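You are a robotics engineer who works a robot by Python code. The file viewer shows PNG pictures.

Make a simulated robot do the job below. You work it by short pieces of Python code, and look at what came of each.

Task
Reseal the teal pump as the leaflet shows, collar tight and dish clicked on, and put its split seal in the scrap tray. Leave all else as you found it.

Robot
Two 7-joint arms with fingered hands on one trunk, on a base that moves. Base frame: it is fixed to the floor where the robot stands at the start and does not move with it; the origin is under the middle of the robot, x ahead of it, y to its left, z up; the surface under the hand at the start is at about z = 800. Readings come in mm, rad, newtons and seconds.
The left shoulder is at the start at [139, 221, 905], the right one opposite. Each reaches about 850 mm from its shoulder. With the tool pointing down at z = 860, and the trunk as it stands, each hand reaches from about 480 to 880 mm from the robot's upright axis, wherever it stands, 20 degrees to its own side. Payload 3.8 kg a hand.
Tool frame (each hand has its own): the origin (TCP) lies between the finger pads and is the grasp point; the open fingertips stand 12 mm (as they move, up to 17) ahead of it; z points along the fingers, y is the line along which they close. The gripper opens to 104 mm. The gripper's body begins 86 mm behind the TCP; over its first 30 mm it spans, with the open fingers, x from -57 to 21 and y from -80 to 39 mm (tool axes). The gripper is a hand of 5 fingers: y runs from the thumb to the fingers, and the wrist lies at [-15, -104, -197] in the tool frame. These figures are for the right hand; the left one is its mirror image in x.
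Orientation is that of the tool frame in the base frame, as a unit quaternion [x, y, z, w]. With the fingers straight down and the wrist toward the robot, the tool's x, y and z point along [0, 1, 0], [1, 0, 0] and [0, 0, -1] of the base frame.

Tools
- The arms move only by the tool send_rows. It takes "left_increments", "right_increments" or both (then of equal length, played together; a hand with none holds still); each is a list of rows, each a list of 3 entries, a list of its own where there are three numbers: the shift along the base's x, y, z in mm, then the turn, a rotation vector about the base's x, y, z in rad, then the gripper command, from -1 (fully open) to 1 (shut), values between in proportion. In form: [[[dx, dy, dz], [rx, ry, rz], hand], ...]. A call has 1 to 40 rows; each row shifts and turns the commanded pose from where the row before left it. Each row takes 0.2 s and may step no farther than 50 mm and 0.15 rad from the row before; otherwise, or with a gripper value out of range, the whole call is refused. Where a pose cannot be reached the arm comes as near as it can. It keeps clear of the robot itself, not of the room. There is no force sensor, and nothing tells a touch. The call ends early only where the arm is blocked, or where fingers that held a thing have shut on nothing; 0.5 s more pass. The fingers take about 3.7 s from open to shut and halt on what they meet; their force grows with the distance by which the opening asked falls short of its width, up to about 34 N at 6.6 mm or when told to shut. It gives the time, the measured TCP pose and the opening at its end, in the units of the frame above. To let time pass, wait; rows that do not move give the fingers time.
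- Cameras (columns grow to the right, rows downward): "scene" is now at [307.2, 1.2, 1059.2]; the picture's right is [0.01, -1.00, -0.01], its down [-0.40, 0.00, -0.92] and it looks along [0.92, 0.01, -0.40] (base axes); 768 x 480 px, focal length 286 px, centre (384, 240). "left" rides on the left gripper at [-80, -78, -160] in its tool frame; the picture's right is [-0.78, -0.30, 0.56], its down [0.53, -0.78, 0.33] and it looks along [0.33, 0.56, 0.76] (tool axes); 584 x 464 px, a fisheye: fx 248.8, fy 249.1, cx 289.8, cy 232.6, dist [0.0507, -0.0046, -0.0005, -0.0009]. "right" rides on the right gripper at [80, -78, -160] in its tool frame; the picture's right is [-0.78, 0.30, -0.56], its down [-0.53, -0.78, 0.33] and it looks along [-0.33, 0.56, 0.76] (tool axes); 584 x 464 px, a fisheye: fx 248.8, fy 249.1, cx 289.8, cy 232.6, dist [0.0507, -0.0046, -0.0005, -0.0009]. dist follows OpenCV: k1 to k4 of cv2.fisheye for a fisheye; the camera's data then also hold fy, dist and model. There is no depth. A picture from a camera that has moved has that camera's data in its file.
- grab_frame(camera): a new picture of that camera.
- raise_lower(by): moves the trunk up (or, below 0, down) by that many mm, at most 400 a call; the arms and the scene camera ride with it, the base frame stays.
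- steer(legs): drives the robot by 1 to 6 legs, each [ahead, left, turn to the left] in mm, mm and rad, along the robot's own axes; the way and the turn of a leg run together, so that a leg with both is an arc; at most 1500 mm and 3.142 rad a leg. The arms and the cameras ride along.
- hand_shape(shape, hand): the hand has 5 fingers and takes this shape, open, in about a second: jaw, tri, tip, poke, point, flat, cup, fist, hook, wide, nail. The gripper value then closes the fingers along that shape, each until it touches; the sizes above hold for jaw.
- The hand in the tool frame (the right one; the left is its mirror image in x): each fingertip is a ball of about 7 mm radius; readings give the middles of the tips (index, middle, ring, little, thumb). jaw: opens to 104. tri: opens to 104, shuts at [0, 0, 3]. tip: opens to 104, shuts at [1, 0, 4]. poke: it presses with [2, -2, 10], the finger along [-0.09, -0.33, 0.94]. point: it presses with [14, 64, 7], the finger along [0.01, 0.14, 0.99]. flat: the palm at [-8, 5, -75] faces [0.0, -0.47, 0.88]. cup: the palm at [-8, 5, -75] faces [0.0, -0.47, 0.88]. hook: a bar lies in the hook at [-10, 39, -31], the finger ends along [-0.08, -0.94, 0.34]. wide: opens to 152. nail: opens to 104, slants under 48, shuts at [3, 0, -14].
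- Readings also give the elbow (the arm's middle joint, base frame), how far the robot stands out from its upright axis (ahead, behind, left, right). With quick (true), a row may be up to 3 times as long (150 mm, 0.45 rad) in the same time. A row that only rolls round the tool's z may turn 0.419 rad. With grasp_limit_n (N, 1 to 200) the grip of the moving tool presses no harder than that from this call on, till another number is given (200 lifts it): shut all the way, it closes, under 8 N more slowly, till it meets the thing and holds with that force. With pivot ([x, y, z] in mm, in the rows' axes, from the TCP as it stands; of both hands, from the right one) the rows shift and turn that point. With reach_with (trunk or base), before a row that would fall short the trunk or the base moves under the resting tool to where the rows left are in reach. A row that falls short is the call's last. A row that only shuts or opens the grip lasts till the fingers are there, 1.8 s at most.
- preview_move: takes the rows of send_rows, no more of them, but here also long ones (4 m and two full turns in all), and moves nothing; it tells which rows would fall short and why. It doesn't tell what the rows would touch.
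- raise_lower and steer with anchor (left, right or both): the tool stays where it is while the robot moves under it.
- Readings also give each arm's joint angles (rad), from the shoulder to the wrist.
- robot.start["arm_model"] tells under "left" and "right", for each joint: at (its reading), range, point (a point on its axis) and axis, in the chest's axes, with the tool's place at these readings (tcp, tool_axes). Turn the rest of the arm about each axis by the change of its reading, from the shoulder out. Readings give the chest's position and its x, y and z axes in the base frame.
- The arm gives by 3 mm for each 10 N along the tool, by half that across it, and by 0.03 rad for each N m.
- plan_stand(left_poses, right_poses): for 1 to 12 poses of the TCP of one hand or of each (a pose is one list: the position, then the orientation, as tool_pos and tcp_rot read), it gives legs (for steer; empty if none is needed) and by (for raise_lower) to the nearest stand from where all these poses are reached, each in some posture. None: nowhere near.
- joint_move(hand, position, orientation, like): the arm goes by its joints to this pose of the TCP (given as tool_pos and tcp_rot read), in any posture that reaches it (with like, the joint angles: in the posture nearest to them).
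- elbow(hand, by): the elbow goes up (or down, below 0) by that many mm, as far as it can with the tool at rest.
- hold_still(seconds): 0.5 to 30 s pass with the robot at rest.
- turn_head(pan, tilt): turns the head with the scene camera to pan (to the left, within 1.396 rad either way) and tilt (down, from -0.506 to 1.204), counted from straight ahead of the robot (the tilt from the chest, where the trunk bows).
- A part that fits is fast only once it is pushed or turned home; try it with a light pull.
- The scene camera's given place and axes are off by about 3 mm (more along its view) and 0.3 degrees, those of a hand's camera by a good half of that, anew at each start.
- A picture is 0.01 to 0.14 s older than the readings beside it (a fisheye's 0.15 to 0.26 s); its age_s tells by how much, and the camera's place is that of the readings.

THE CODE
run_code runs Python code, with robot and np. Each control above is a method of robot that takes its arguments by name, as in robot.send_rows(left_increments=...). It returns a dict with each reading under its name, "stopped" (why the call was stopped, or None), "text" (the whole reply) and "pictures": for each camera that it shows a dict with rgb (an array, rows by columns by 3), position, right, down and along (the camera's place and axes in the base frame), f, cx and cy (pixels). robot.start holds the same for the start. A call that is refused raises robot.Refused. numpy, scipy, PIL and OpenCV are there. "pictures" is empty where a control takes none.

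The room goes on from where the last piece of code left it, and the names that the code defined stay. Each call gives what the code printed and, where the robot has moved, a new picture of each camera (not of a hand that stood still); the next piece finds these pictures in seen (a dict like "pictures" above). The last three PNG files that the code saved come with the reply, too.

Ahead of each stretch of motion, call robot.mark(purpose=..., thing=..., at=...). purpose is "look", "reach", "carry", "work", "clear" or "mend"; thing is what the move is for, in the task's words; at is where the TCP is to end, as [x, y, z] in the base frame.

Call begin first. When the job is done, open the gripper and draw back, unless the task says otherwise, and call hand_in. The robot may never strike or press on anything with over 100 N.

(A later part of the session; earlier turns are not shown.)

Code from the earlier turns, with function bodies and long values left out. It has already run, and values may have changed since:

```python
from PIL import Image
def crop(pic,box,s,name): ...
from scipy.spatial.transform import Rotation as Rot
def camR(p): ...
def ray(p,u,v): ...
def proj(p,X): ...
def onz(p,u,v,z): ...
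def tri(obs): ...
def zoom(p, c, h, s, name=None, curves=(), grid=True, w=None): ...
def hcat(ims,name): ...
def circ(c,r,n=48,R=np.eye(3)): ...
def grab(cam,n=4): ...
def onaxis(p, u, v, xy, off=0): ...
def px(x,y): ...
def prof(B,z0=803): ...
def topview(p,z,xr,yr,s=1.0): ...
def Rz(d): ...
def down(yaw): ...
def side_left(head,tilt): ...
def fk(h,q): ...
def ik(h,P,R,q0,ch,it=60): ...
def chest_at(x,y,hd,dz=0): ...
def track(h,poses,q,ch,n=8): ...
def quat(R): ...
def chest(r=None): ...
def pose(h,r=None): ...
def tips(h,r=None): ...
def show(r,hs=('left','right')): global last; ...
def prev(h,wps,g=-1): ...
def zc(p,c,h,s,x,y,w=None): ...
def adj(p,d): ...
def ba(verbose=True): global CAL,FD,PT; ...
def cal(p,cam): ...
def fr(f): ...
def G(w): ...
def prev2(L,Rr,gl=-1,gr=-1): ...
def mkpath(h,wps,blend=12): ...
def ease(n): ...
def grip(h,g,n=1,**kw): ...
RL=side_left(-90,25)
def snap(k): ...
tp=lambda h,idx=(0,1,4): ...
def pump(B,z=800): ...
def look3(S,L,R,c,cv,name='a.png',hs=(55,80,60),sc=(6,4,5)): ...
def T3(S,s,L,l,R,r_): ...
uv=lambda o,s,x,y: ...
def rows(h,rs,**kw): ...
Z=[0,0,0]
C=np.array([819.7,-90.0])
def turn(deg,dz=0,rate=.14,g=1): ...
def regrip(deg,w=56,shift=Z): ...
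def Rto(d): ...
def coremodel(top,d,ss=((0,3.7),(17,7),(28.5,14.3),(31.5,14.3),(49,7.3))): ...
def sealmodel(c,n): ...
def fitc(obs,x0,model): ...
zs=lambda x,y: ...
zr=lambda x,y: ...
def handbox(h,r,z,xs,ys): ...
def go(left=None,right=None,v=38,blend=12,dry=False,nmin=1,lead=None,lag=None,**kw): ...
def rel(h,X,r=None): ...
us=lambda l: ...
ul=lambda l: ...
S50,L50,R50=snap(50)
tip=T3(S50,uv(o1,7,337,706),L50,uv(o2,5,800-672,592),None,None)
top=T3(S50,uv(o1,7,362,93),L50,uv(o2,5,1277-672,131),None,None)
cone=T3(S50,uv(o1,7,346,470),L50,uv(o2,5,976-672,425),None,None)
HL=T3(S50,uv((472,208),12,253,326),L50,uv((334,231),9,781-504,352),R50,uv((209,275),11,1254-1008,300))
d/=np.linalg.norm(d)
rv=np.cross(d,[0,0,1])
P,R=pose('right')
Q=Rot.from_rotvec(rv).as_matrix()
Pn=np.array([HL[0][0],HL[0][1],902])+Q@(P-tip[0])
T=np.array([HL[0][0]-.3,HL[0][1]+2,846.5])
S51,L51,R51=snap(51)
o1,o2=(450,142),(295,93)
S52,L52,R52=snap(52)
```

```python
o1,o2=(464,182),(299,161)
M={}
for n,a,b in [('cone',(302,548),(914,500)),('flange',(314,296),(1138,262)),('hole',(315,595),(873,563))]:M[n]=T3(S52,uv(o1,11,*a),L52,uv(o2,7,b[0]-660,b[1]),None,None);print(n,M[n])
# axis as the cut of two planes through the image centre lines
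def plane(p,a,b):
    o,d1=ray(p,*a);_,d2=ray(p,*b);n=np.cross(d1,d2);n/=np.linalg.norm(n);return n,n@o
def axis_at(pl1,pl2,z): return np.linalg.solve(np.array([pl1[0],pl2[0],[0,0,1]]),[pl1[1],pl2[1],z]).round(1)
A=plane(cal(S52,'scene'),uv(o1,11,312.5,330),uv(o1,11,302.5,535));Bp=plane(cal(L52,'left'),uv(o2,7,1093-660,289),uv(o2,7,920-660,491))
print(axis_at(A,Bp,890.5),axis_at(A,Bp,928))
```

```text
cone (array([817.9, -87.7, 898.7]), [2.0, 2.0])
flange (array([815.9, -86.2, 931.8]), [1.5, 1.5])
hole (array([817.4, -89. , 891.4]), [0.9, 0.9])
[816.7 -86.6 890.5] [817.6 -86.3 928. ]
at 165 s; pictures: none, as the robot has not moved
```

```python
rows('right',[([0,-1,-.5],Z,1),([0,-.7,-1.5],Z,1),([0,0,-2.5],Z,1),([0,0,-3.5],Z,1),([0,0,-4],Z,1),([0,0,-3],Z,1)])
S53,L53,R53=snap(53)
look3(S53,L53,None,[*C,905],[],'b.png',hs=(40,60,45),sc=(9,6,7))
```

```text
t 166.0 stopped: None | chest [245.0, -1.7, 921.4] base [143.5, 5.9, -0.07]
left [817.3 -86.3 845.7] z [-0.005 -0.904 -0.427] yaw -0.1 w 42.7 jaw q [2.325, 0.724, -1.866, 1.791, 0.972, -0.288, 2.128] elbow [536.1, 370.3, 961.8]
   tips [[-4.8, 32.7, 3.4], [10.6, 33.4, 4.0], [27.2, 29.9, 0.4], [43.0, 27.5, -12.5], [0.0, -31.2, 2.8]]
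right [818.2 -94.1 932. ] z [-0.018  0.126 -0.992] yaw 34.9 w 9.6 tri q [2.372, 0.565, -1.414, 1.314, 1.77, -1.241, 0.166] elbow [501.0, -373.7, 991.5]
   tips [[9.9, 13.1, 6.0], [-9.3, 10.1, 1.6], [-25.9, -3.8, -64.5], [-37.5, -4.9, -71.5], [1.0, -10.0, 2.2]]
["right joints allow a turn about the tool's z of: [2.094, -1.047]"]
scene crop origin [463. 185.] scale 9 x offset 0
left crop origin [294. 166.] scale 6 x offset 540
at 166 s; pictures: scene, right, b.png
```

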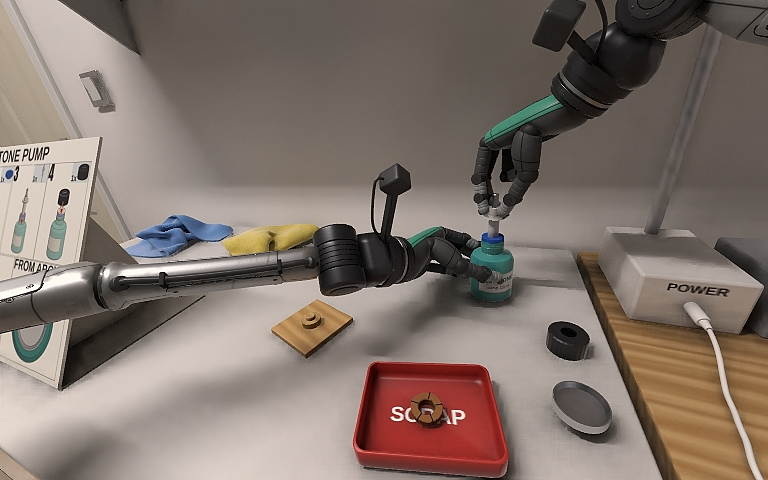

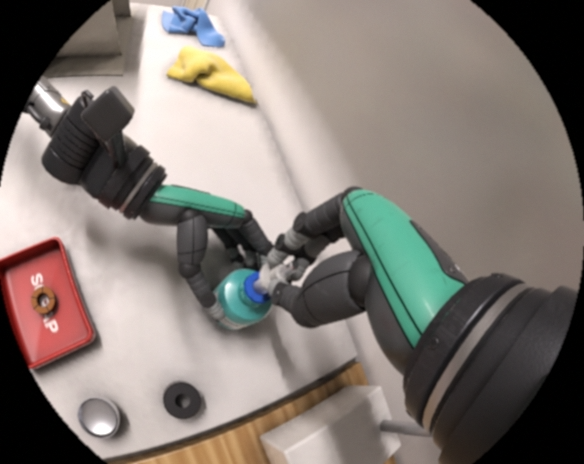

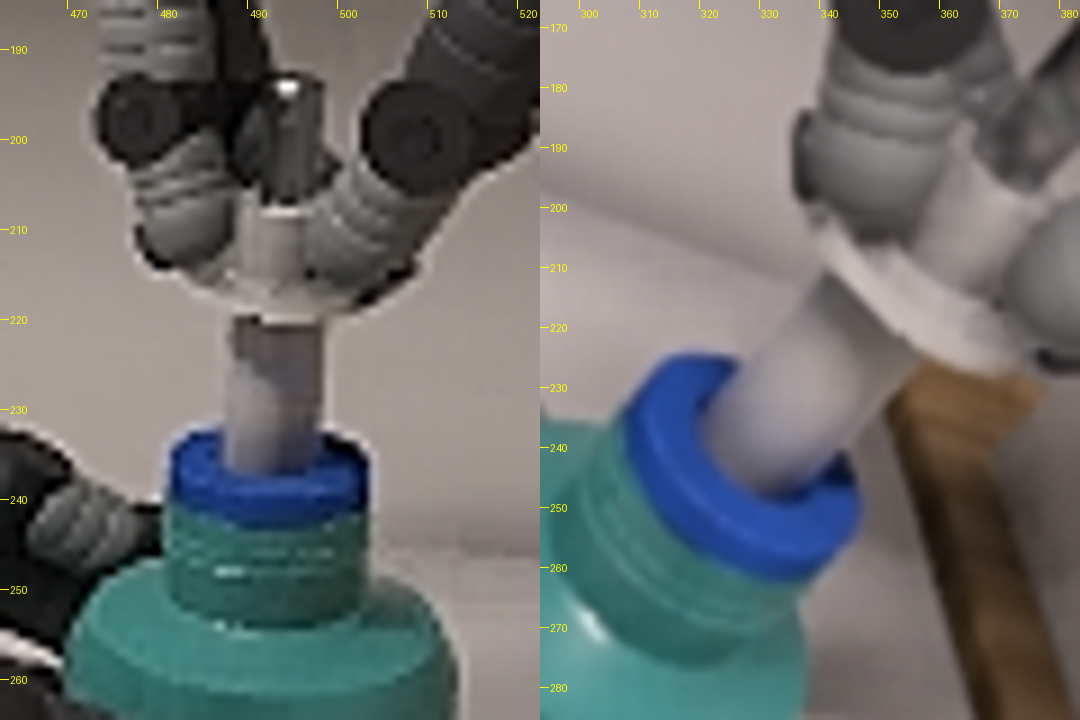

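```python
rows('right',[([0,.4,-4],Z,1),([0,.3,-7],Z,1),([0,0,-7],Z,1),([0,0,-4.5],Z,1),([0,0,-2.5],Z,1),([0,0,-1.2],Z,1)])
S54,L54,R54=snap(54)
look3(S54,L54,None,[*C,895],[],'b.png',hs=(40,60,45),sc=(9,6,7))
```

```text
t 167.6 stopped: None | chest [245.0, -1.8, 921.5] base [143.5, 5.9, -0.07]
left [817.4 -86.3 845.7] z [-0.005 -0.904 -0.427] yaw -0.1 w 42.7 jaw q [2.325, 0.724, -1.866, 1.791, 0.974, -0.288, 2.128] elbow [536.1, 370.3, 961.8]
   tips [[-4.8, 32.7, 3.4], [10.6, 33.4, 4.0], [27.2, 29.9, 0.4], [43.0, 27.5, -12.5], [0.0, -31.2, 2.8]]
right [818.9 -92.  904.5] z [-0.018  0.126 -0.992] yaw 34.9 w 10.0 tri q [2.327, 0.597, -1.422, 1.377, 1.738, -1.197, 0.187] elbow [503.0, -382.6, 982.2]
   tips [[9.9, 13.1, 6.0], [-8.9, 10.3, 1.2], [-25.9, -3.8, -64.5], [-37.5, -4.9, -71.5], [1.0, -10.0, 2.2]]
["right joints allow a turn about the tool's z of: [2.094, -1.047]"]
scene crop origin [463. 192.] scale 9 x offset 0
left crop origin [286. 176.] scale 6 x offset 540
at 168 s; pictures: scene, right, b.png
```

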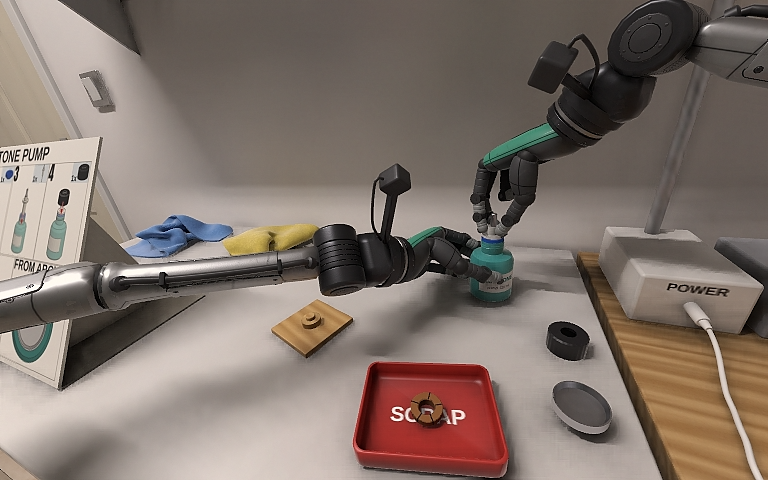

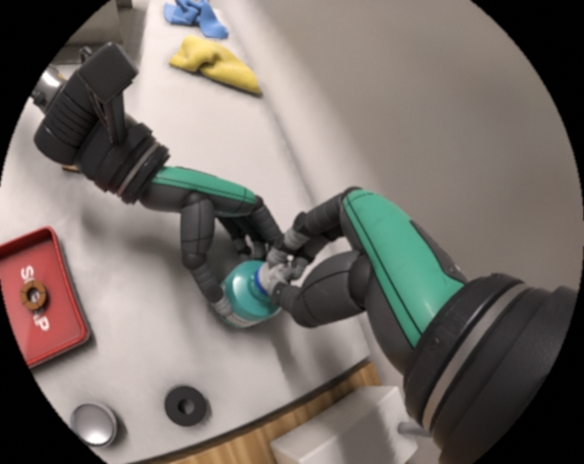

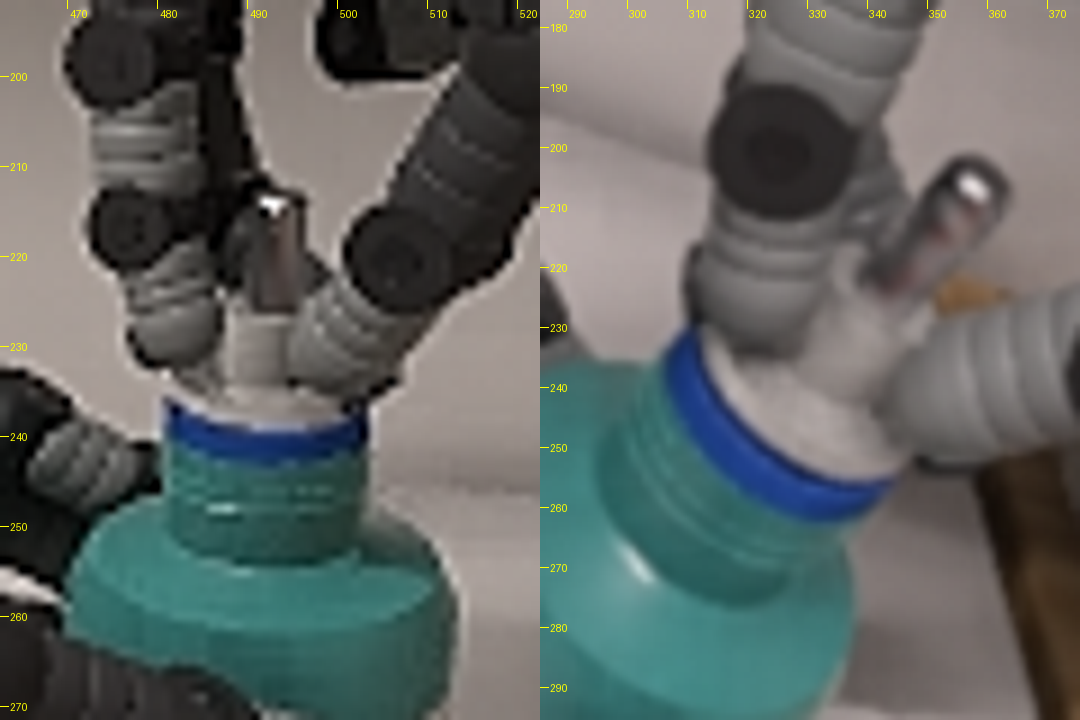

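```python
rows('right',[([0,0,-1],Z,1),([0,0,-.8],Z,1)])
robot.mark(purpose="clear",thing="pump core",at=[819,-92,945])
grip('right',G(34),grasp_limit_n=200)
CS=np.array([707.5,-148.,822])
robot.mark(purpose="reach",thing="collar",at=[707,-148,815])
kw=dict(right=[((818,-93,950),down(35),G(45)),((765,-120,948),down(35),G(58)),((CS[0]+2,CS[1]+1,875),down(35)),((CS[0],CS[1],838),down(35)))])
```

```text
Traceback (most recent call last):
  File "code84", line 7
    kw=dict(right=[((818,-93,950),down(35),G(45)),((765,-120,948),down(35),G(58)),((CS[0]+2,CS[1]+1,875),down(35)),((CS[0],CS[1],838),down(35)))])
                                                                                                                                               ^
SyntaxError: closing parenthesis ')' does not match opening parenthesis '['
at 168 s; pictures: none, as the robot has not moved
```

```python
rows('right',[([0,0,-1],Z,1),([0,0,-.8],Z,1)])
robot.mark(purpose="clear",thing="pump core",at=[819,-92,945])
grip('right',G(34),grasp_limit_n=200)
CS=np.array([707.5,-148.,822]);D35=down(35)
robot.mark(purpose="reach",thing="collar",at=[707,-148,815])
go(right=[([818,-93,950],D35,G(45)),([765,-120,948],D35,G(58)),(CS+[2,1,53],D35),(CS+[0,0,16],D35)],blend=6)
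S55,L55,R55=snap(55)
look3(S55,L55,None,[*C,895],[],'a.png',hs=(40,60,45),sc=(9,6,7))
def colmodel(c,H=23.5): return [circ(c,17.5),circ(c,7.6),circ(np.array(c)-[0,0,H],19.3)]
look3(S55,L55,R55,CS,colmodel(CS,22),'b.png',hs=(45,40,45),sc=(8,8,7))
```

```text
t 168.4 stopped: None | chest [244.7, -1.7, 921.5] base [143.5, 5.9, -0.07]
left [817.3 -86.4 845.7] z [-0.004 -0.904 -0.428] yaw -0.1 w 42.7 jaw q [2.325, 0.723, -1.866, 1.791, 0.972, -0.288, 2.128] elbow [536.1, 370.3, 961.8]
   tips [[-4.8, 32.7, 3.4], [10.6, 33.4, 4.0], [27.2, 29.9, 0.4], [43.0, 27.5, -12.5], [0.0, -31.2, 2.8]]
right [817.8 -92.3 904.6] z [-0.018  0.126 -0.992] yaw 34.9 w 10.0 tri q [2.325, 0.597, -1.422, 1.379, 1.737, -1.197, 0.187] elbow [503.0, -382.6, 982.2]
   tips [[9.9, 13.1, 6.0], [-9.5, 9.2, 0.8], [-25.9, -3.8, -64.5], [-37.5, -4.9, -71.5], [-0.6, -10.3, 1.9]]
["right joints allow a turn about the tool's z of: [2.094, -1.047]"]
t 169.7 stopped: None | chest [245.0, -1.7, 921.5] base [143.5, 5.9, -0.07]
right [818.4 -93.4 902.3] z [-0.018  0.126 -0.992] yaw 34.9 w 34.3 tri q [2.323, 0.597, -1.422, 1.381, 1.735, -1.194, 0.187] elbow [503.0, -382.6, 982.2]
   tips [[7.7, 24.1, 4.8], [-9.1, 24.2, 3.9], [-25.3, -7.3, -54.5], [-35.9, -8.5, -62.1], [0.3, -25.5, 2.7]]
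["right joints allow a turn about the tool's z of: [2.094, -1.047]"]
t 172.0 stopped: None | chest [244.8, -1.7, 921.7] base [143.5, 5.9, -0.07]
right [ 707.5 -147.2  838.1] z [ 0.     0.004 -1.   ] yaw 35.0 w 55.6 tri q [2.313, 0.997, -1.482, 1.993, 1.607, -1.18, 0.375] elbow [424.0, -468.2, 953.4]
   tips [[8.4, 35.8, 4.3], [-8.1, 35.7, 3.9], [-25.3, -7.3, -54.5], [-35.9, -8.5, -62.1], [-0.1, -37.1, 3.5]]
["right joints allow a turn about the tool's z of: [3.142, -2.793]"]
scene crop origin [463. 192.] scale 9 x offset 0
left crop origin [285. 175.] scale 6 x offset 540
scene crop origin [535. 287.] scale 8 x offset 0
left crop origin [347. 356.] scale 8 x offset 528
right crop origin [241. 237.] scale 7 x offset 1008
at 172 s; pictures: scene, right, a.png, b.png
```

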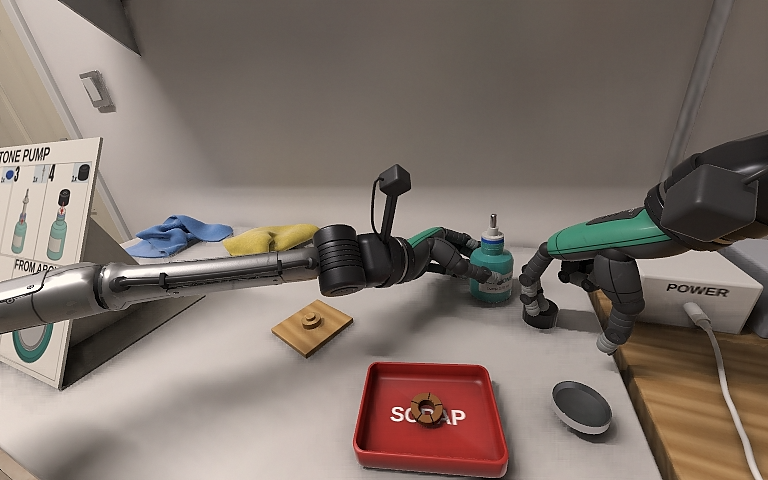

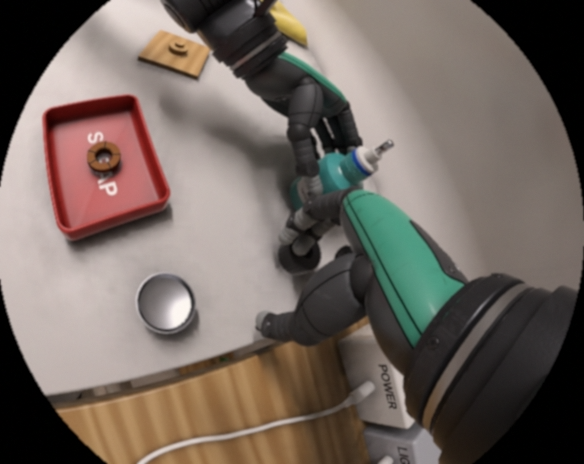

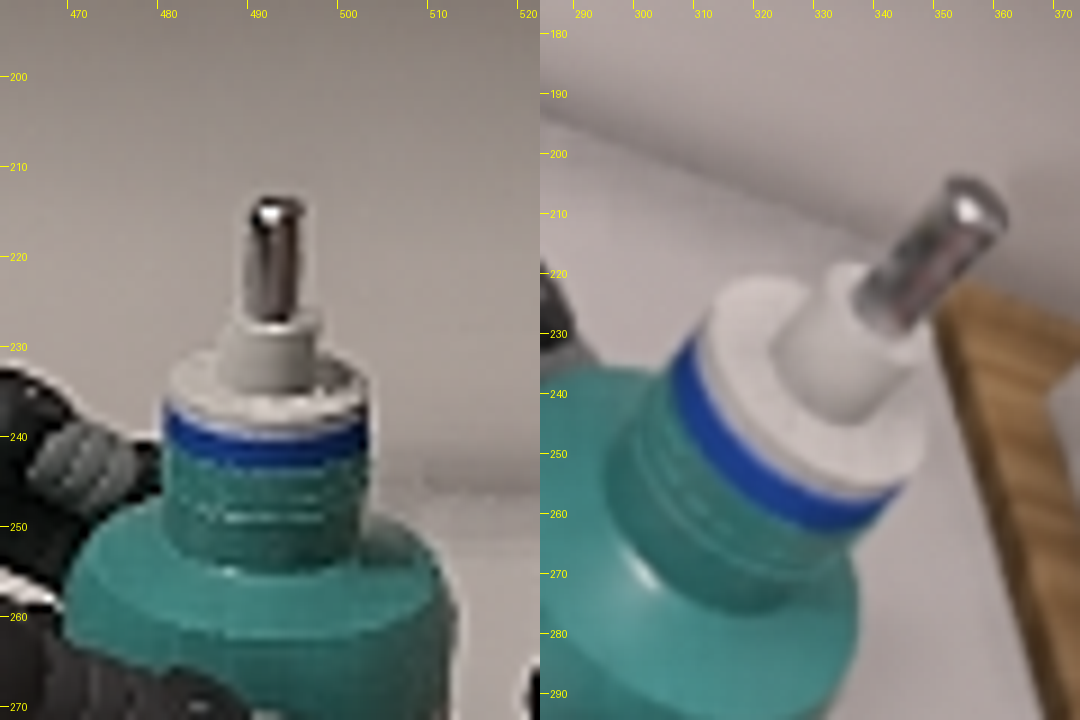

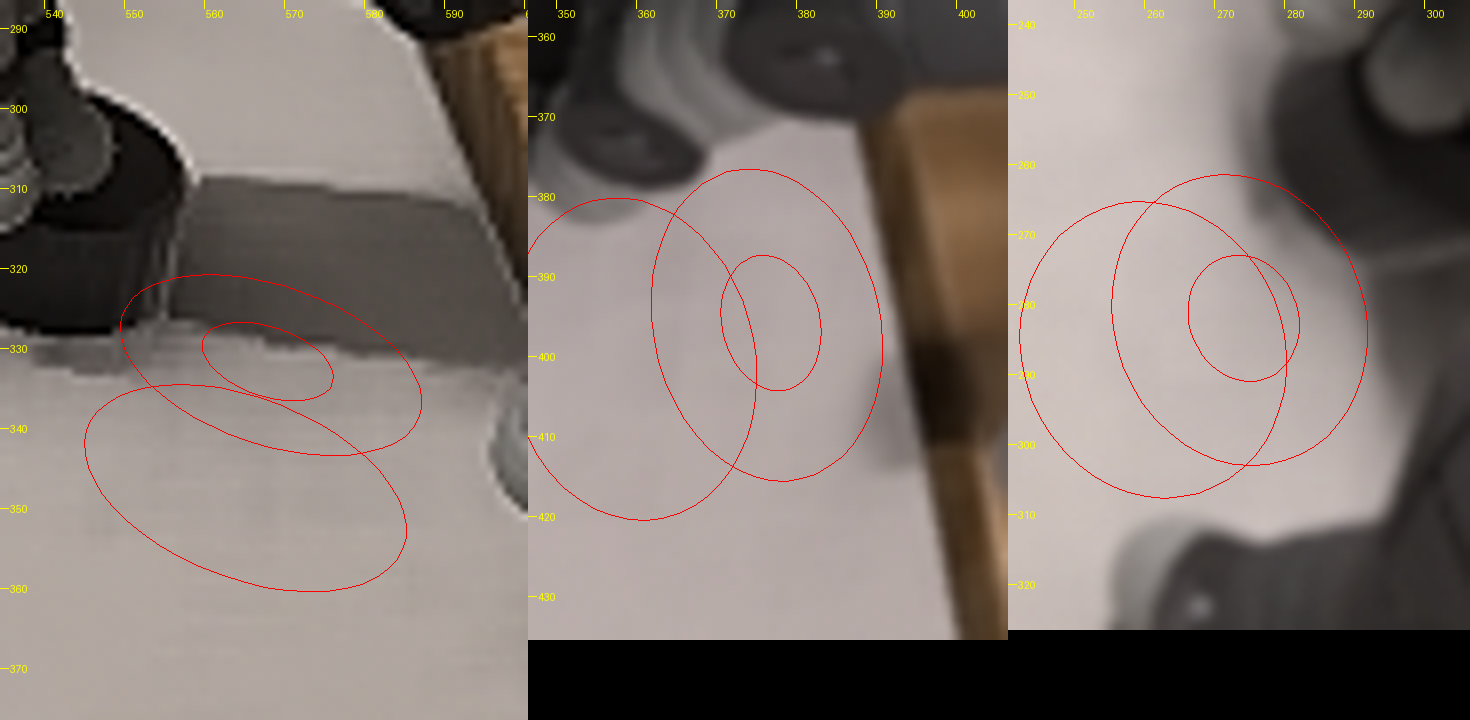

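```python
S56,L56,R56=snap(56)
c0=onz(cal(S56,'scene'),541,306,823);print(c0)
look3(S56,L56,R56,c0,colmodel(c0,23),'b.png',hs=(45,60,45),sc=(8,6,7))
hcat([Image.fromarray(L54['rgb']),Image.fromarray(L56['rgb'])],'a.png')
```

```text
[ 751.17958644 -136.06664569  823.        ]
scene crop origin [508. 261.] scale 8 x offset 0
left crop origin [305. 294.] scale 6 x offset 528
right crop origin [270. 204.] scale 7 x offset 1068
at 172 s; pictures: b.png, a.png
```

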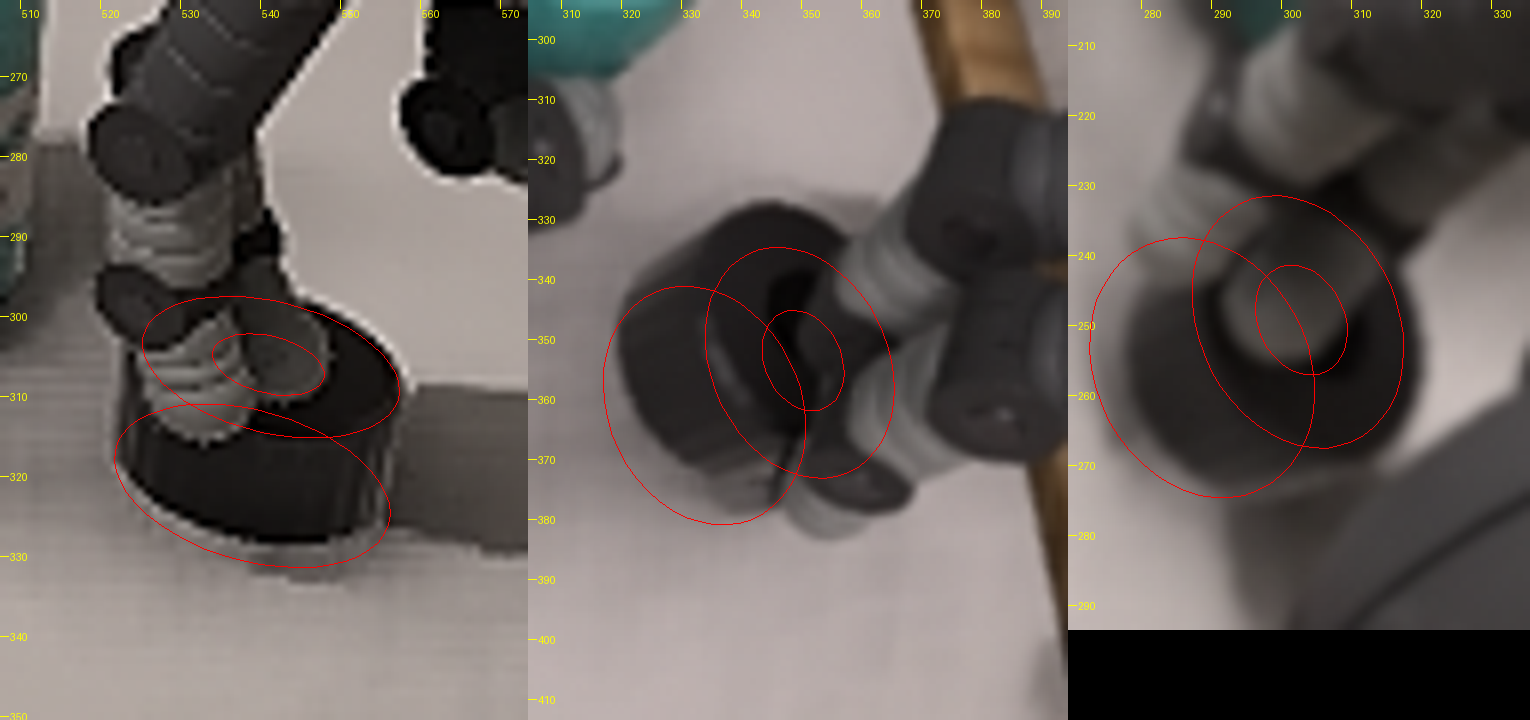

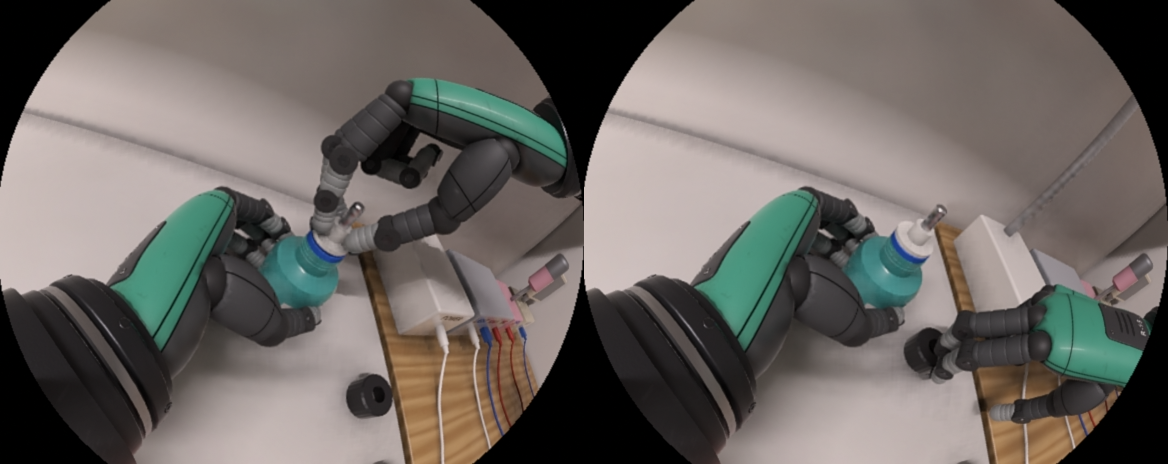

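```python
CS=np.array([755,-137.5,822])
robot.mark(purpose="reach",thing="collar",at=[754,-137.5,814])
kw=dict(right=[([712,-147,848],down(25),G(58)),([745,-141,848],down(-12),G(58)),([754,-137.3,836],down(-15),G(56))])
if go(**kw,dry=True,blend=4,v=36): go(**kw,blend=4,v=36)
S57,L57,R57=snap(57)
look3(S57,L57,R57,CS,colmodel(CS,22),'b.png',hs=(45,50,45),sc=(8,7,7))
```

```text
10 rows ['every row is in reach']
t 174.3 stopped: None | chest [245.9, -2.7, 921.5] base [143.5, 5.9, -0.07]
right [ 754.8 -138.5  838.7] z [-0.004 -0.001 -1.   ] yaw -15.0 w 55.5 tri q [2.449, 0.698, -1.637, 1.864, 1.288, -1.524, 1.351] elbow [478.3, -403.1, 995.0]
   tips [[8.1, 35.4, 3.7], [-7.2, 34.7, 3.8], [-25.3, -7.3, -54.5], [-35.9, -8.5, -62.1], [-0.3, -35.9, 3.0]]
["right joints allow a turn about the tool's z of: [1.92, -2.793]"]
scene crop origin [508. 258.] scale 8 x offset 0
left crop origin [312. 300.] scale 7 x offset 528
right crop origin [238. 234.] scale 7 x offset 1046
at 174 s; pictures: scene, right, b.png
```

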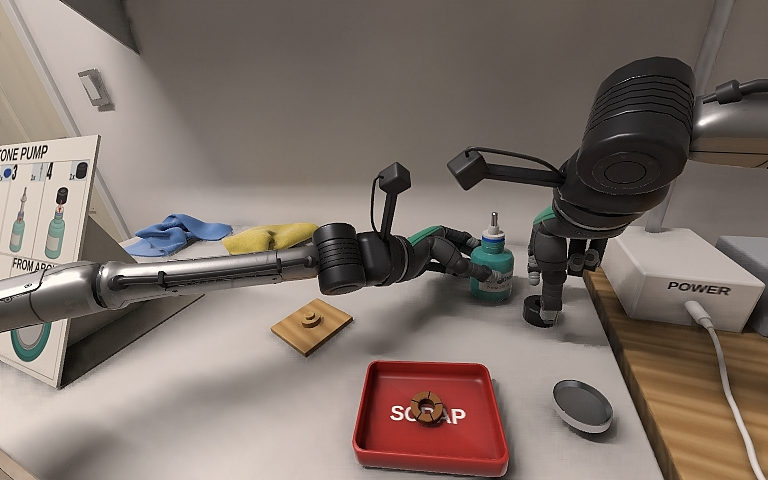

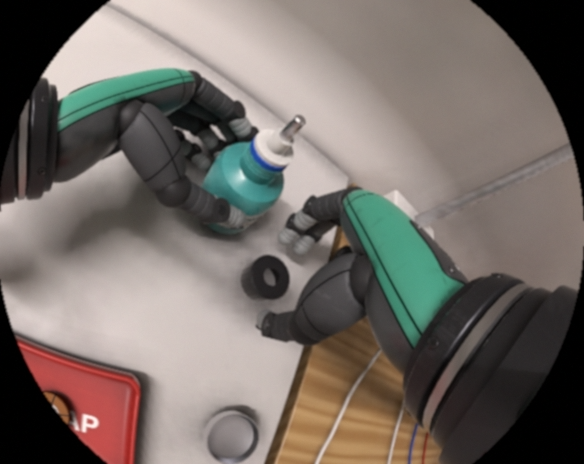

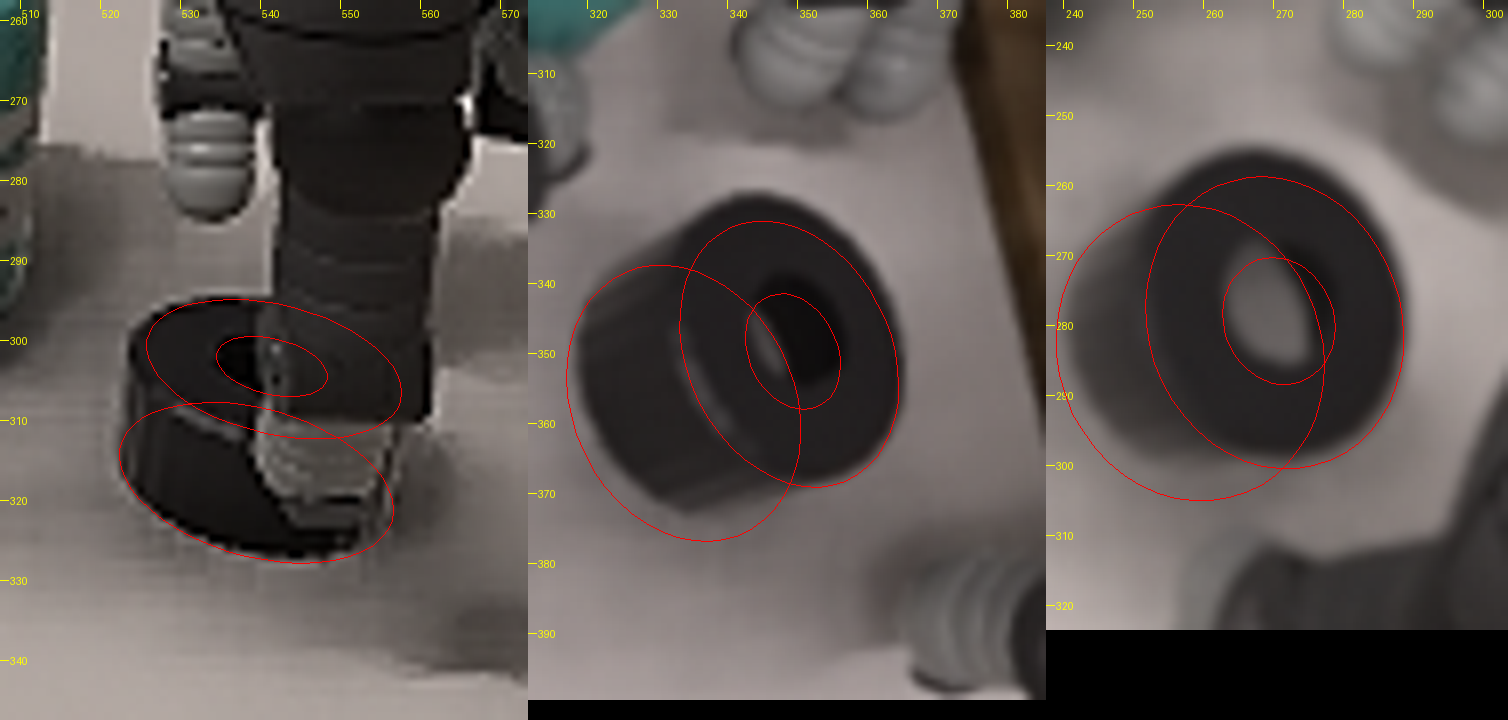

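```python
rows('right',[([.5,.3,-5],Z,G(54)),([.6,.3,-8],Z,G(50)),([.3,0,-6],Z,G(48)),([0,0,-3],Z,G(48))])
print(tips('right').round(1))
grip('right',1,grasp_limit_n=200)
o1,o2=(463,192),(285,175)
for n,a,b in [('stem',(276,207),(977,204)),('boss',(271,324),(876,316)),('flange',(266,382),(814,382))]:M[n]=T3(S55,uv(o1,9,*a),L55,uv(o2,6,b[0]-540,b[1]),None,None);print(n,M[n])
K=M['boss'][0]
robot.mark(purpose="carry",thing="collar",at=[K[0],K[1],897])
kw=dict(right=[([752,-139,900],down(-5)),([765,-130,958],down(35)),([K[0],K[1],955],down(75)),([K[0],K[1],944],down(84))])
if go(**kw,dry=True,blend=5,v=36): go(**kw,blend=5,v=36)
S58,L58,R58=snap(58)
look3(S58,L58,R58,[*C,925],[np.array([[K[0],K[1],z] for z in np.linspace(889,960,9)])],'b.png',hs=(40,70,45),sc=(9,5,7))
```

```text
t 175.5 stopped: None | chest [245.9, -2.8, 921.5] base [143.5, 5.9, -0.07]
left [817.5 -86.4 845.3] z [-0.005 -0.905 -0.425] yaw -0.2 w 42.7 jaw q [2.328, 0.724, -1.864, 1.792, 0.974, -0.288, 2.126] elbow [539.1, 372.7, 958.4]
   tips [[-5.5, 31.9, 3.9], [10.9, 32.8, 4.0], [27.7, 29.6, 0.5], [43.0, 27.5, -12.5], [-0.3, -32.2, 2.8]]
right [ 756.8 -137.5  814.4] z [-0.004 -0.001 -1.   ] yaw -15.0 w 47.8 tri q [2.409, 0.703, -1.656, 1.887, 1.244, -1.497, 1.377] elbow [481.6, -407.8, 984.6]
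   tips [[8.2, 30.0, 4.4], [-9.0, 31.3, 3.8], [-24.7, -8.1, -54.8], [-35.9, -8.5, -62.1], [0.9, -31.6, 2.6]]
["right joints allow a turn about the tool's z of: [2.094, -2.793]"]
[[ 787.9 -137.3  809.9]
 [ 784.7 -154.3  810.5]
 [ 742.8 -159.2  869.3]
 [ 739.6 -169.9  876.6]
 [ 726.5 -128.5  811.9]]
t 177.2 stopped: None | chest [245.8, -2.8, 921.5] base [143.5, 5.9, -0.07]
right [ 756.8 -137.4  814.7] z [-0.003  0.    -1.   ] yaw -15.0 w 29.7 tri q [2.409, 0.703, -1.656, 1.887, 1.244, -1.497, 1.377] elbow [481.6, -407.8, 984.6]
   tips [[8.0, 22.0, 3.8], [-8.2, 20.9, 2.8], [-24.5, -7.1, -60.7], [-36.1, -7.0, -67.3], [-0.4, -23.5, 2.7]]
["right joints allow a turn about the tool's z of: [2.094, -2.793]"]
stem (array([817.4, -88.6, 922.6]), [0.8, 0.8])
boss (array([818. , -89.4, 904.1]), [1.3, 1.3])
flange (array([817.8, -88.9, 894. ]), [0.5, 0.5])
17 rows ['every row is in reach']
t 181.2 stopped: None | chest [245.6, -0.4, 924.8] base [143.5, 5.9, -0.07]
right [816.5 -88.5 943.8] z [ 0.     0.004 -1.   ] yaw 83.7 w 25.6 tri q [2.334, 0.229, -1.244, 0.679, 2.002, -1.662, -0.904] elbow [536.1, -282.0, 997.0]
   tips [[8.0, 22.0, 3.8], [-9.5, 20.7, 4.0], [-24.7, -4.9, -66.1], [-37.4, -5.9, -70.4], [-0.4, -23.5, 2.7]]
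["right joints allow a turn about the tool's z of: [2.793, -0.175]"]
scene crop origin [464. 173.] scale 9 x offset 0
left crop origin [307. 134.] scale 5 x offset 540
right crop origin [239. 240.] scale 7 x offset 1060
at 181 s; pictures: scene, right, b.png
```

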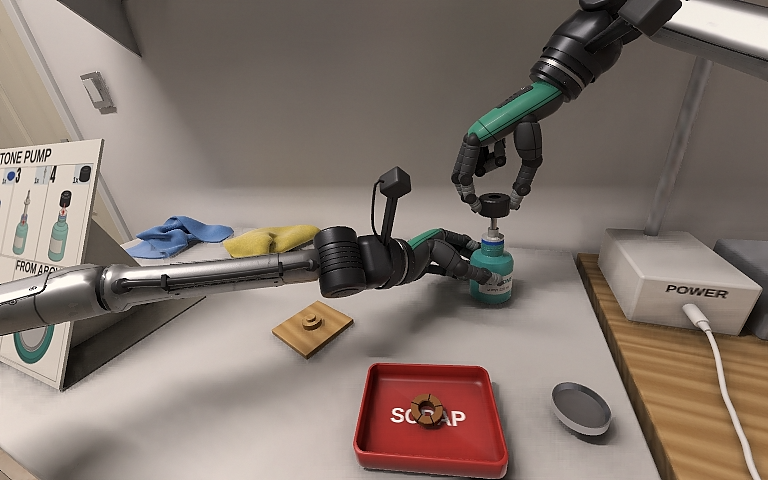

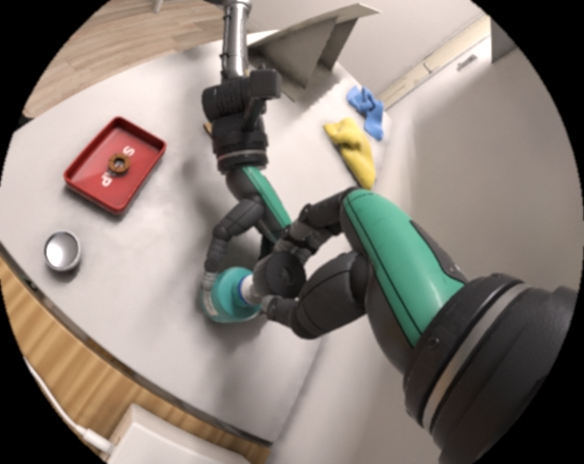

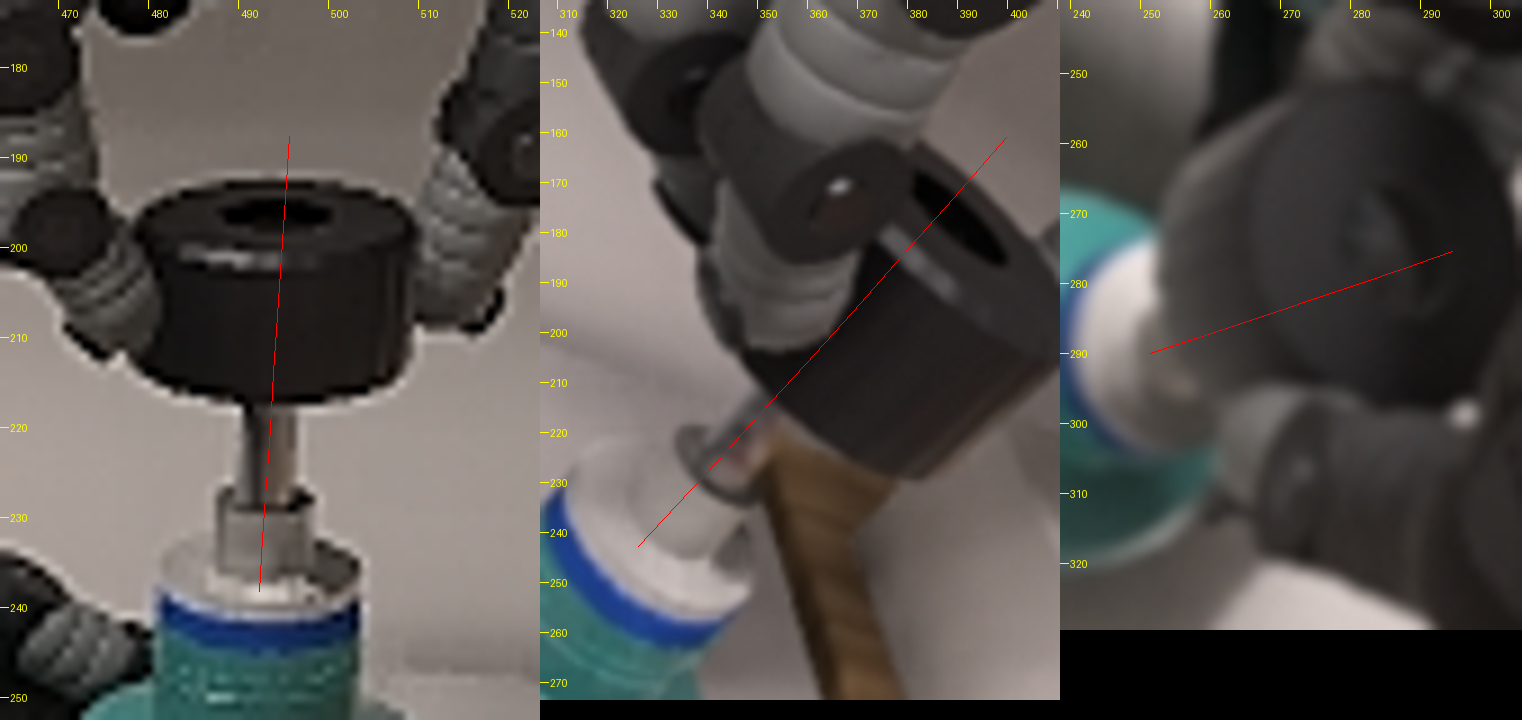

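```python
rows('right',[([.9,-.4,-4],Z,1),([1,-.5,-8],Z,1),([.3,-.1,-9],Z,1),([0,0,-6.5],Z,1),([0,0,-3],Z,1)])
S59,L59,R59=snap(59)
look3(S59,L59,R59,[*C,905],[np.array([[K[0],K[1],z] for z in np.linspace(870,940,9)])],'b.png',hs=(35,55,45),sc=(11,7,7))
```

```text
t 182.5 stopped: None | chest [245.7, -0.4, 924.8] base [143.5, 5.9, -0.07]
left [817.4 -86.2 845.3] z [-0.005 -0.905 -0.425] yaw -0.2 w 42.5 jaw q [2.316, 0.723, -1.864, 1.789, 0.965, -0.286, 2.131] elbow [537.3, 371.7, 964.9]
   tips [[-5.5, 31.9, 3.9], [10.9, 32.8, 4.0], [26.6, 30.0, 0.2], [43.0, 27.5, -12.5], [-0.9, -32.5, 3.4]]
right [819.2 -91.4 914.7] z [ 0.     0.004 -1.   ] yaw 83.7 w 25.6 tri q [2.267, 0.29, -1.237, 0.796, 1.983, -1.611, -0.883] elbow [538.9, -300.1, 977.3]
   tips [[8.0, 22.0, 3.8], [-9.5, 20.7, 4.0], [-24.7, -4.9, -66.1], [-37.4, -5.9, -70.4], [-0.4, -23.5, 2.7]]
["right joints allow a turn about the tool's z of: [2.967, -0.175]"]
scene crop origin [467. 192.] scale 11 x offset 0
left crop origin [299. 171.] scale 7 x offset 572
right crop origin [246. 236.] scale 7 x offset 1146
at 183 s; pictures: scene, right, b.png
```

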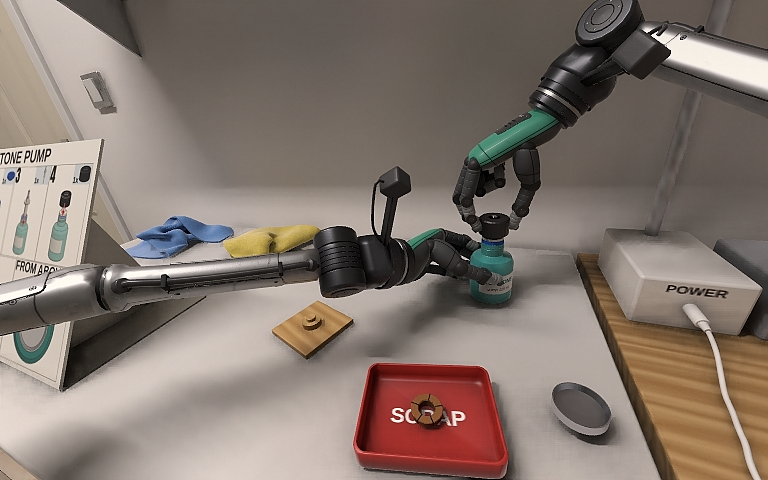

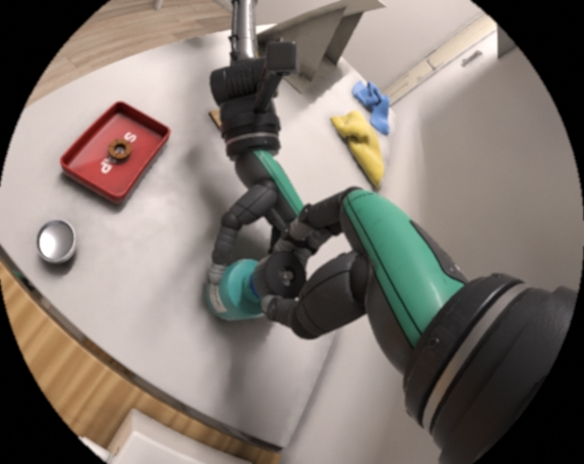

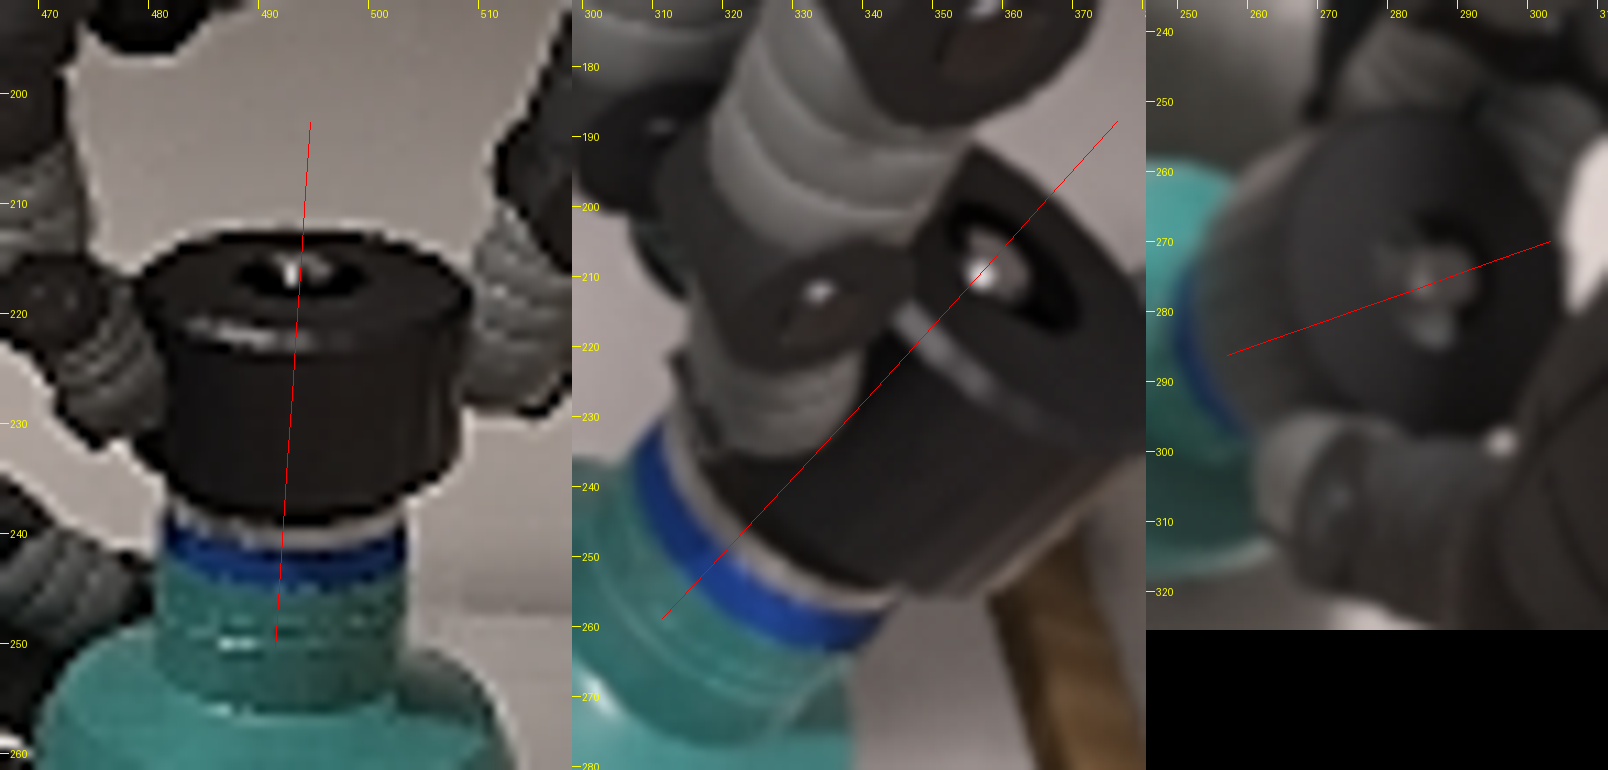

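```python
rows('right',[([.8,.1,-2],Z,1),([.3,.1,-4],Z,1),([0,0,-4.5],Z,1),([0,0,-4],Z,1),([0,0,-2.5],Z,1),([0,0,-1.5],Z,1)])
S60,L60,R60=snap(60)
cv=[circ([K[0],K[1],897],18),circ([K[0],K[1],874],19.4)]
look3(S60,L60,R60,[*C,895],cv,'b.png',hs=(35,55,45),sc=(11,7,7))
```

```text
t 183.9 stopped: None | chest [245.3, -0.4, 924.9] base [143.4, 5.9, -0.07]
left [817.6 -85.9 845.4] z [-0.003 -0.905 -0.425] yaw -0.0 w 42.7 jaw q [2.316, 0.723, -1.864, 1.787, 0.967, -0.284, 2.129] elbow [537.3, 371.7, 964.9]
   tips [[-6.1, 33.0, 3.7], [10.9, 32.8, 4.0], [26.6, 30.0, 0.2], [43.0, 27.5, -12.5], [-0.1, -32.4, 2.4]]
right [819.1 -90.1 896.4] z [ 0.     0.004 -1.   ] yaw 83.7 w 25.6 tri q [2.229, 0.314, -1.236, 0.85, 1.97, -1.581, -0.874] elbow [539.4, -308.6, 967.9]
   tips [[8.0, 22.0, 3.8], [-9.3, 20.7, 4.1], [-24.7, -4.9, -66.1], [-37.4, -5.9, -70.4], [-1.4, -22.8, 2.5]]
["right joints allow a turn about the tool's z of: [2.967, -0.349]"]
scene crop origin [467. 199.] scale 11 x offset 0
left crop origin [291. 181.] scale 7 x offset 572
right crop origin [248. 235.] scale 7 x offset 1146
at 184 s; pictures: scene, right, b.png
```

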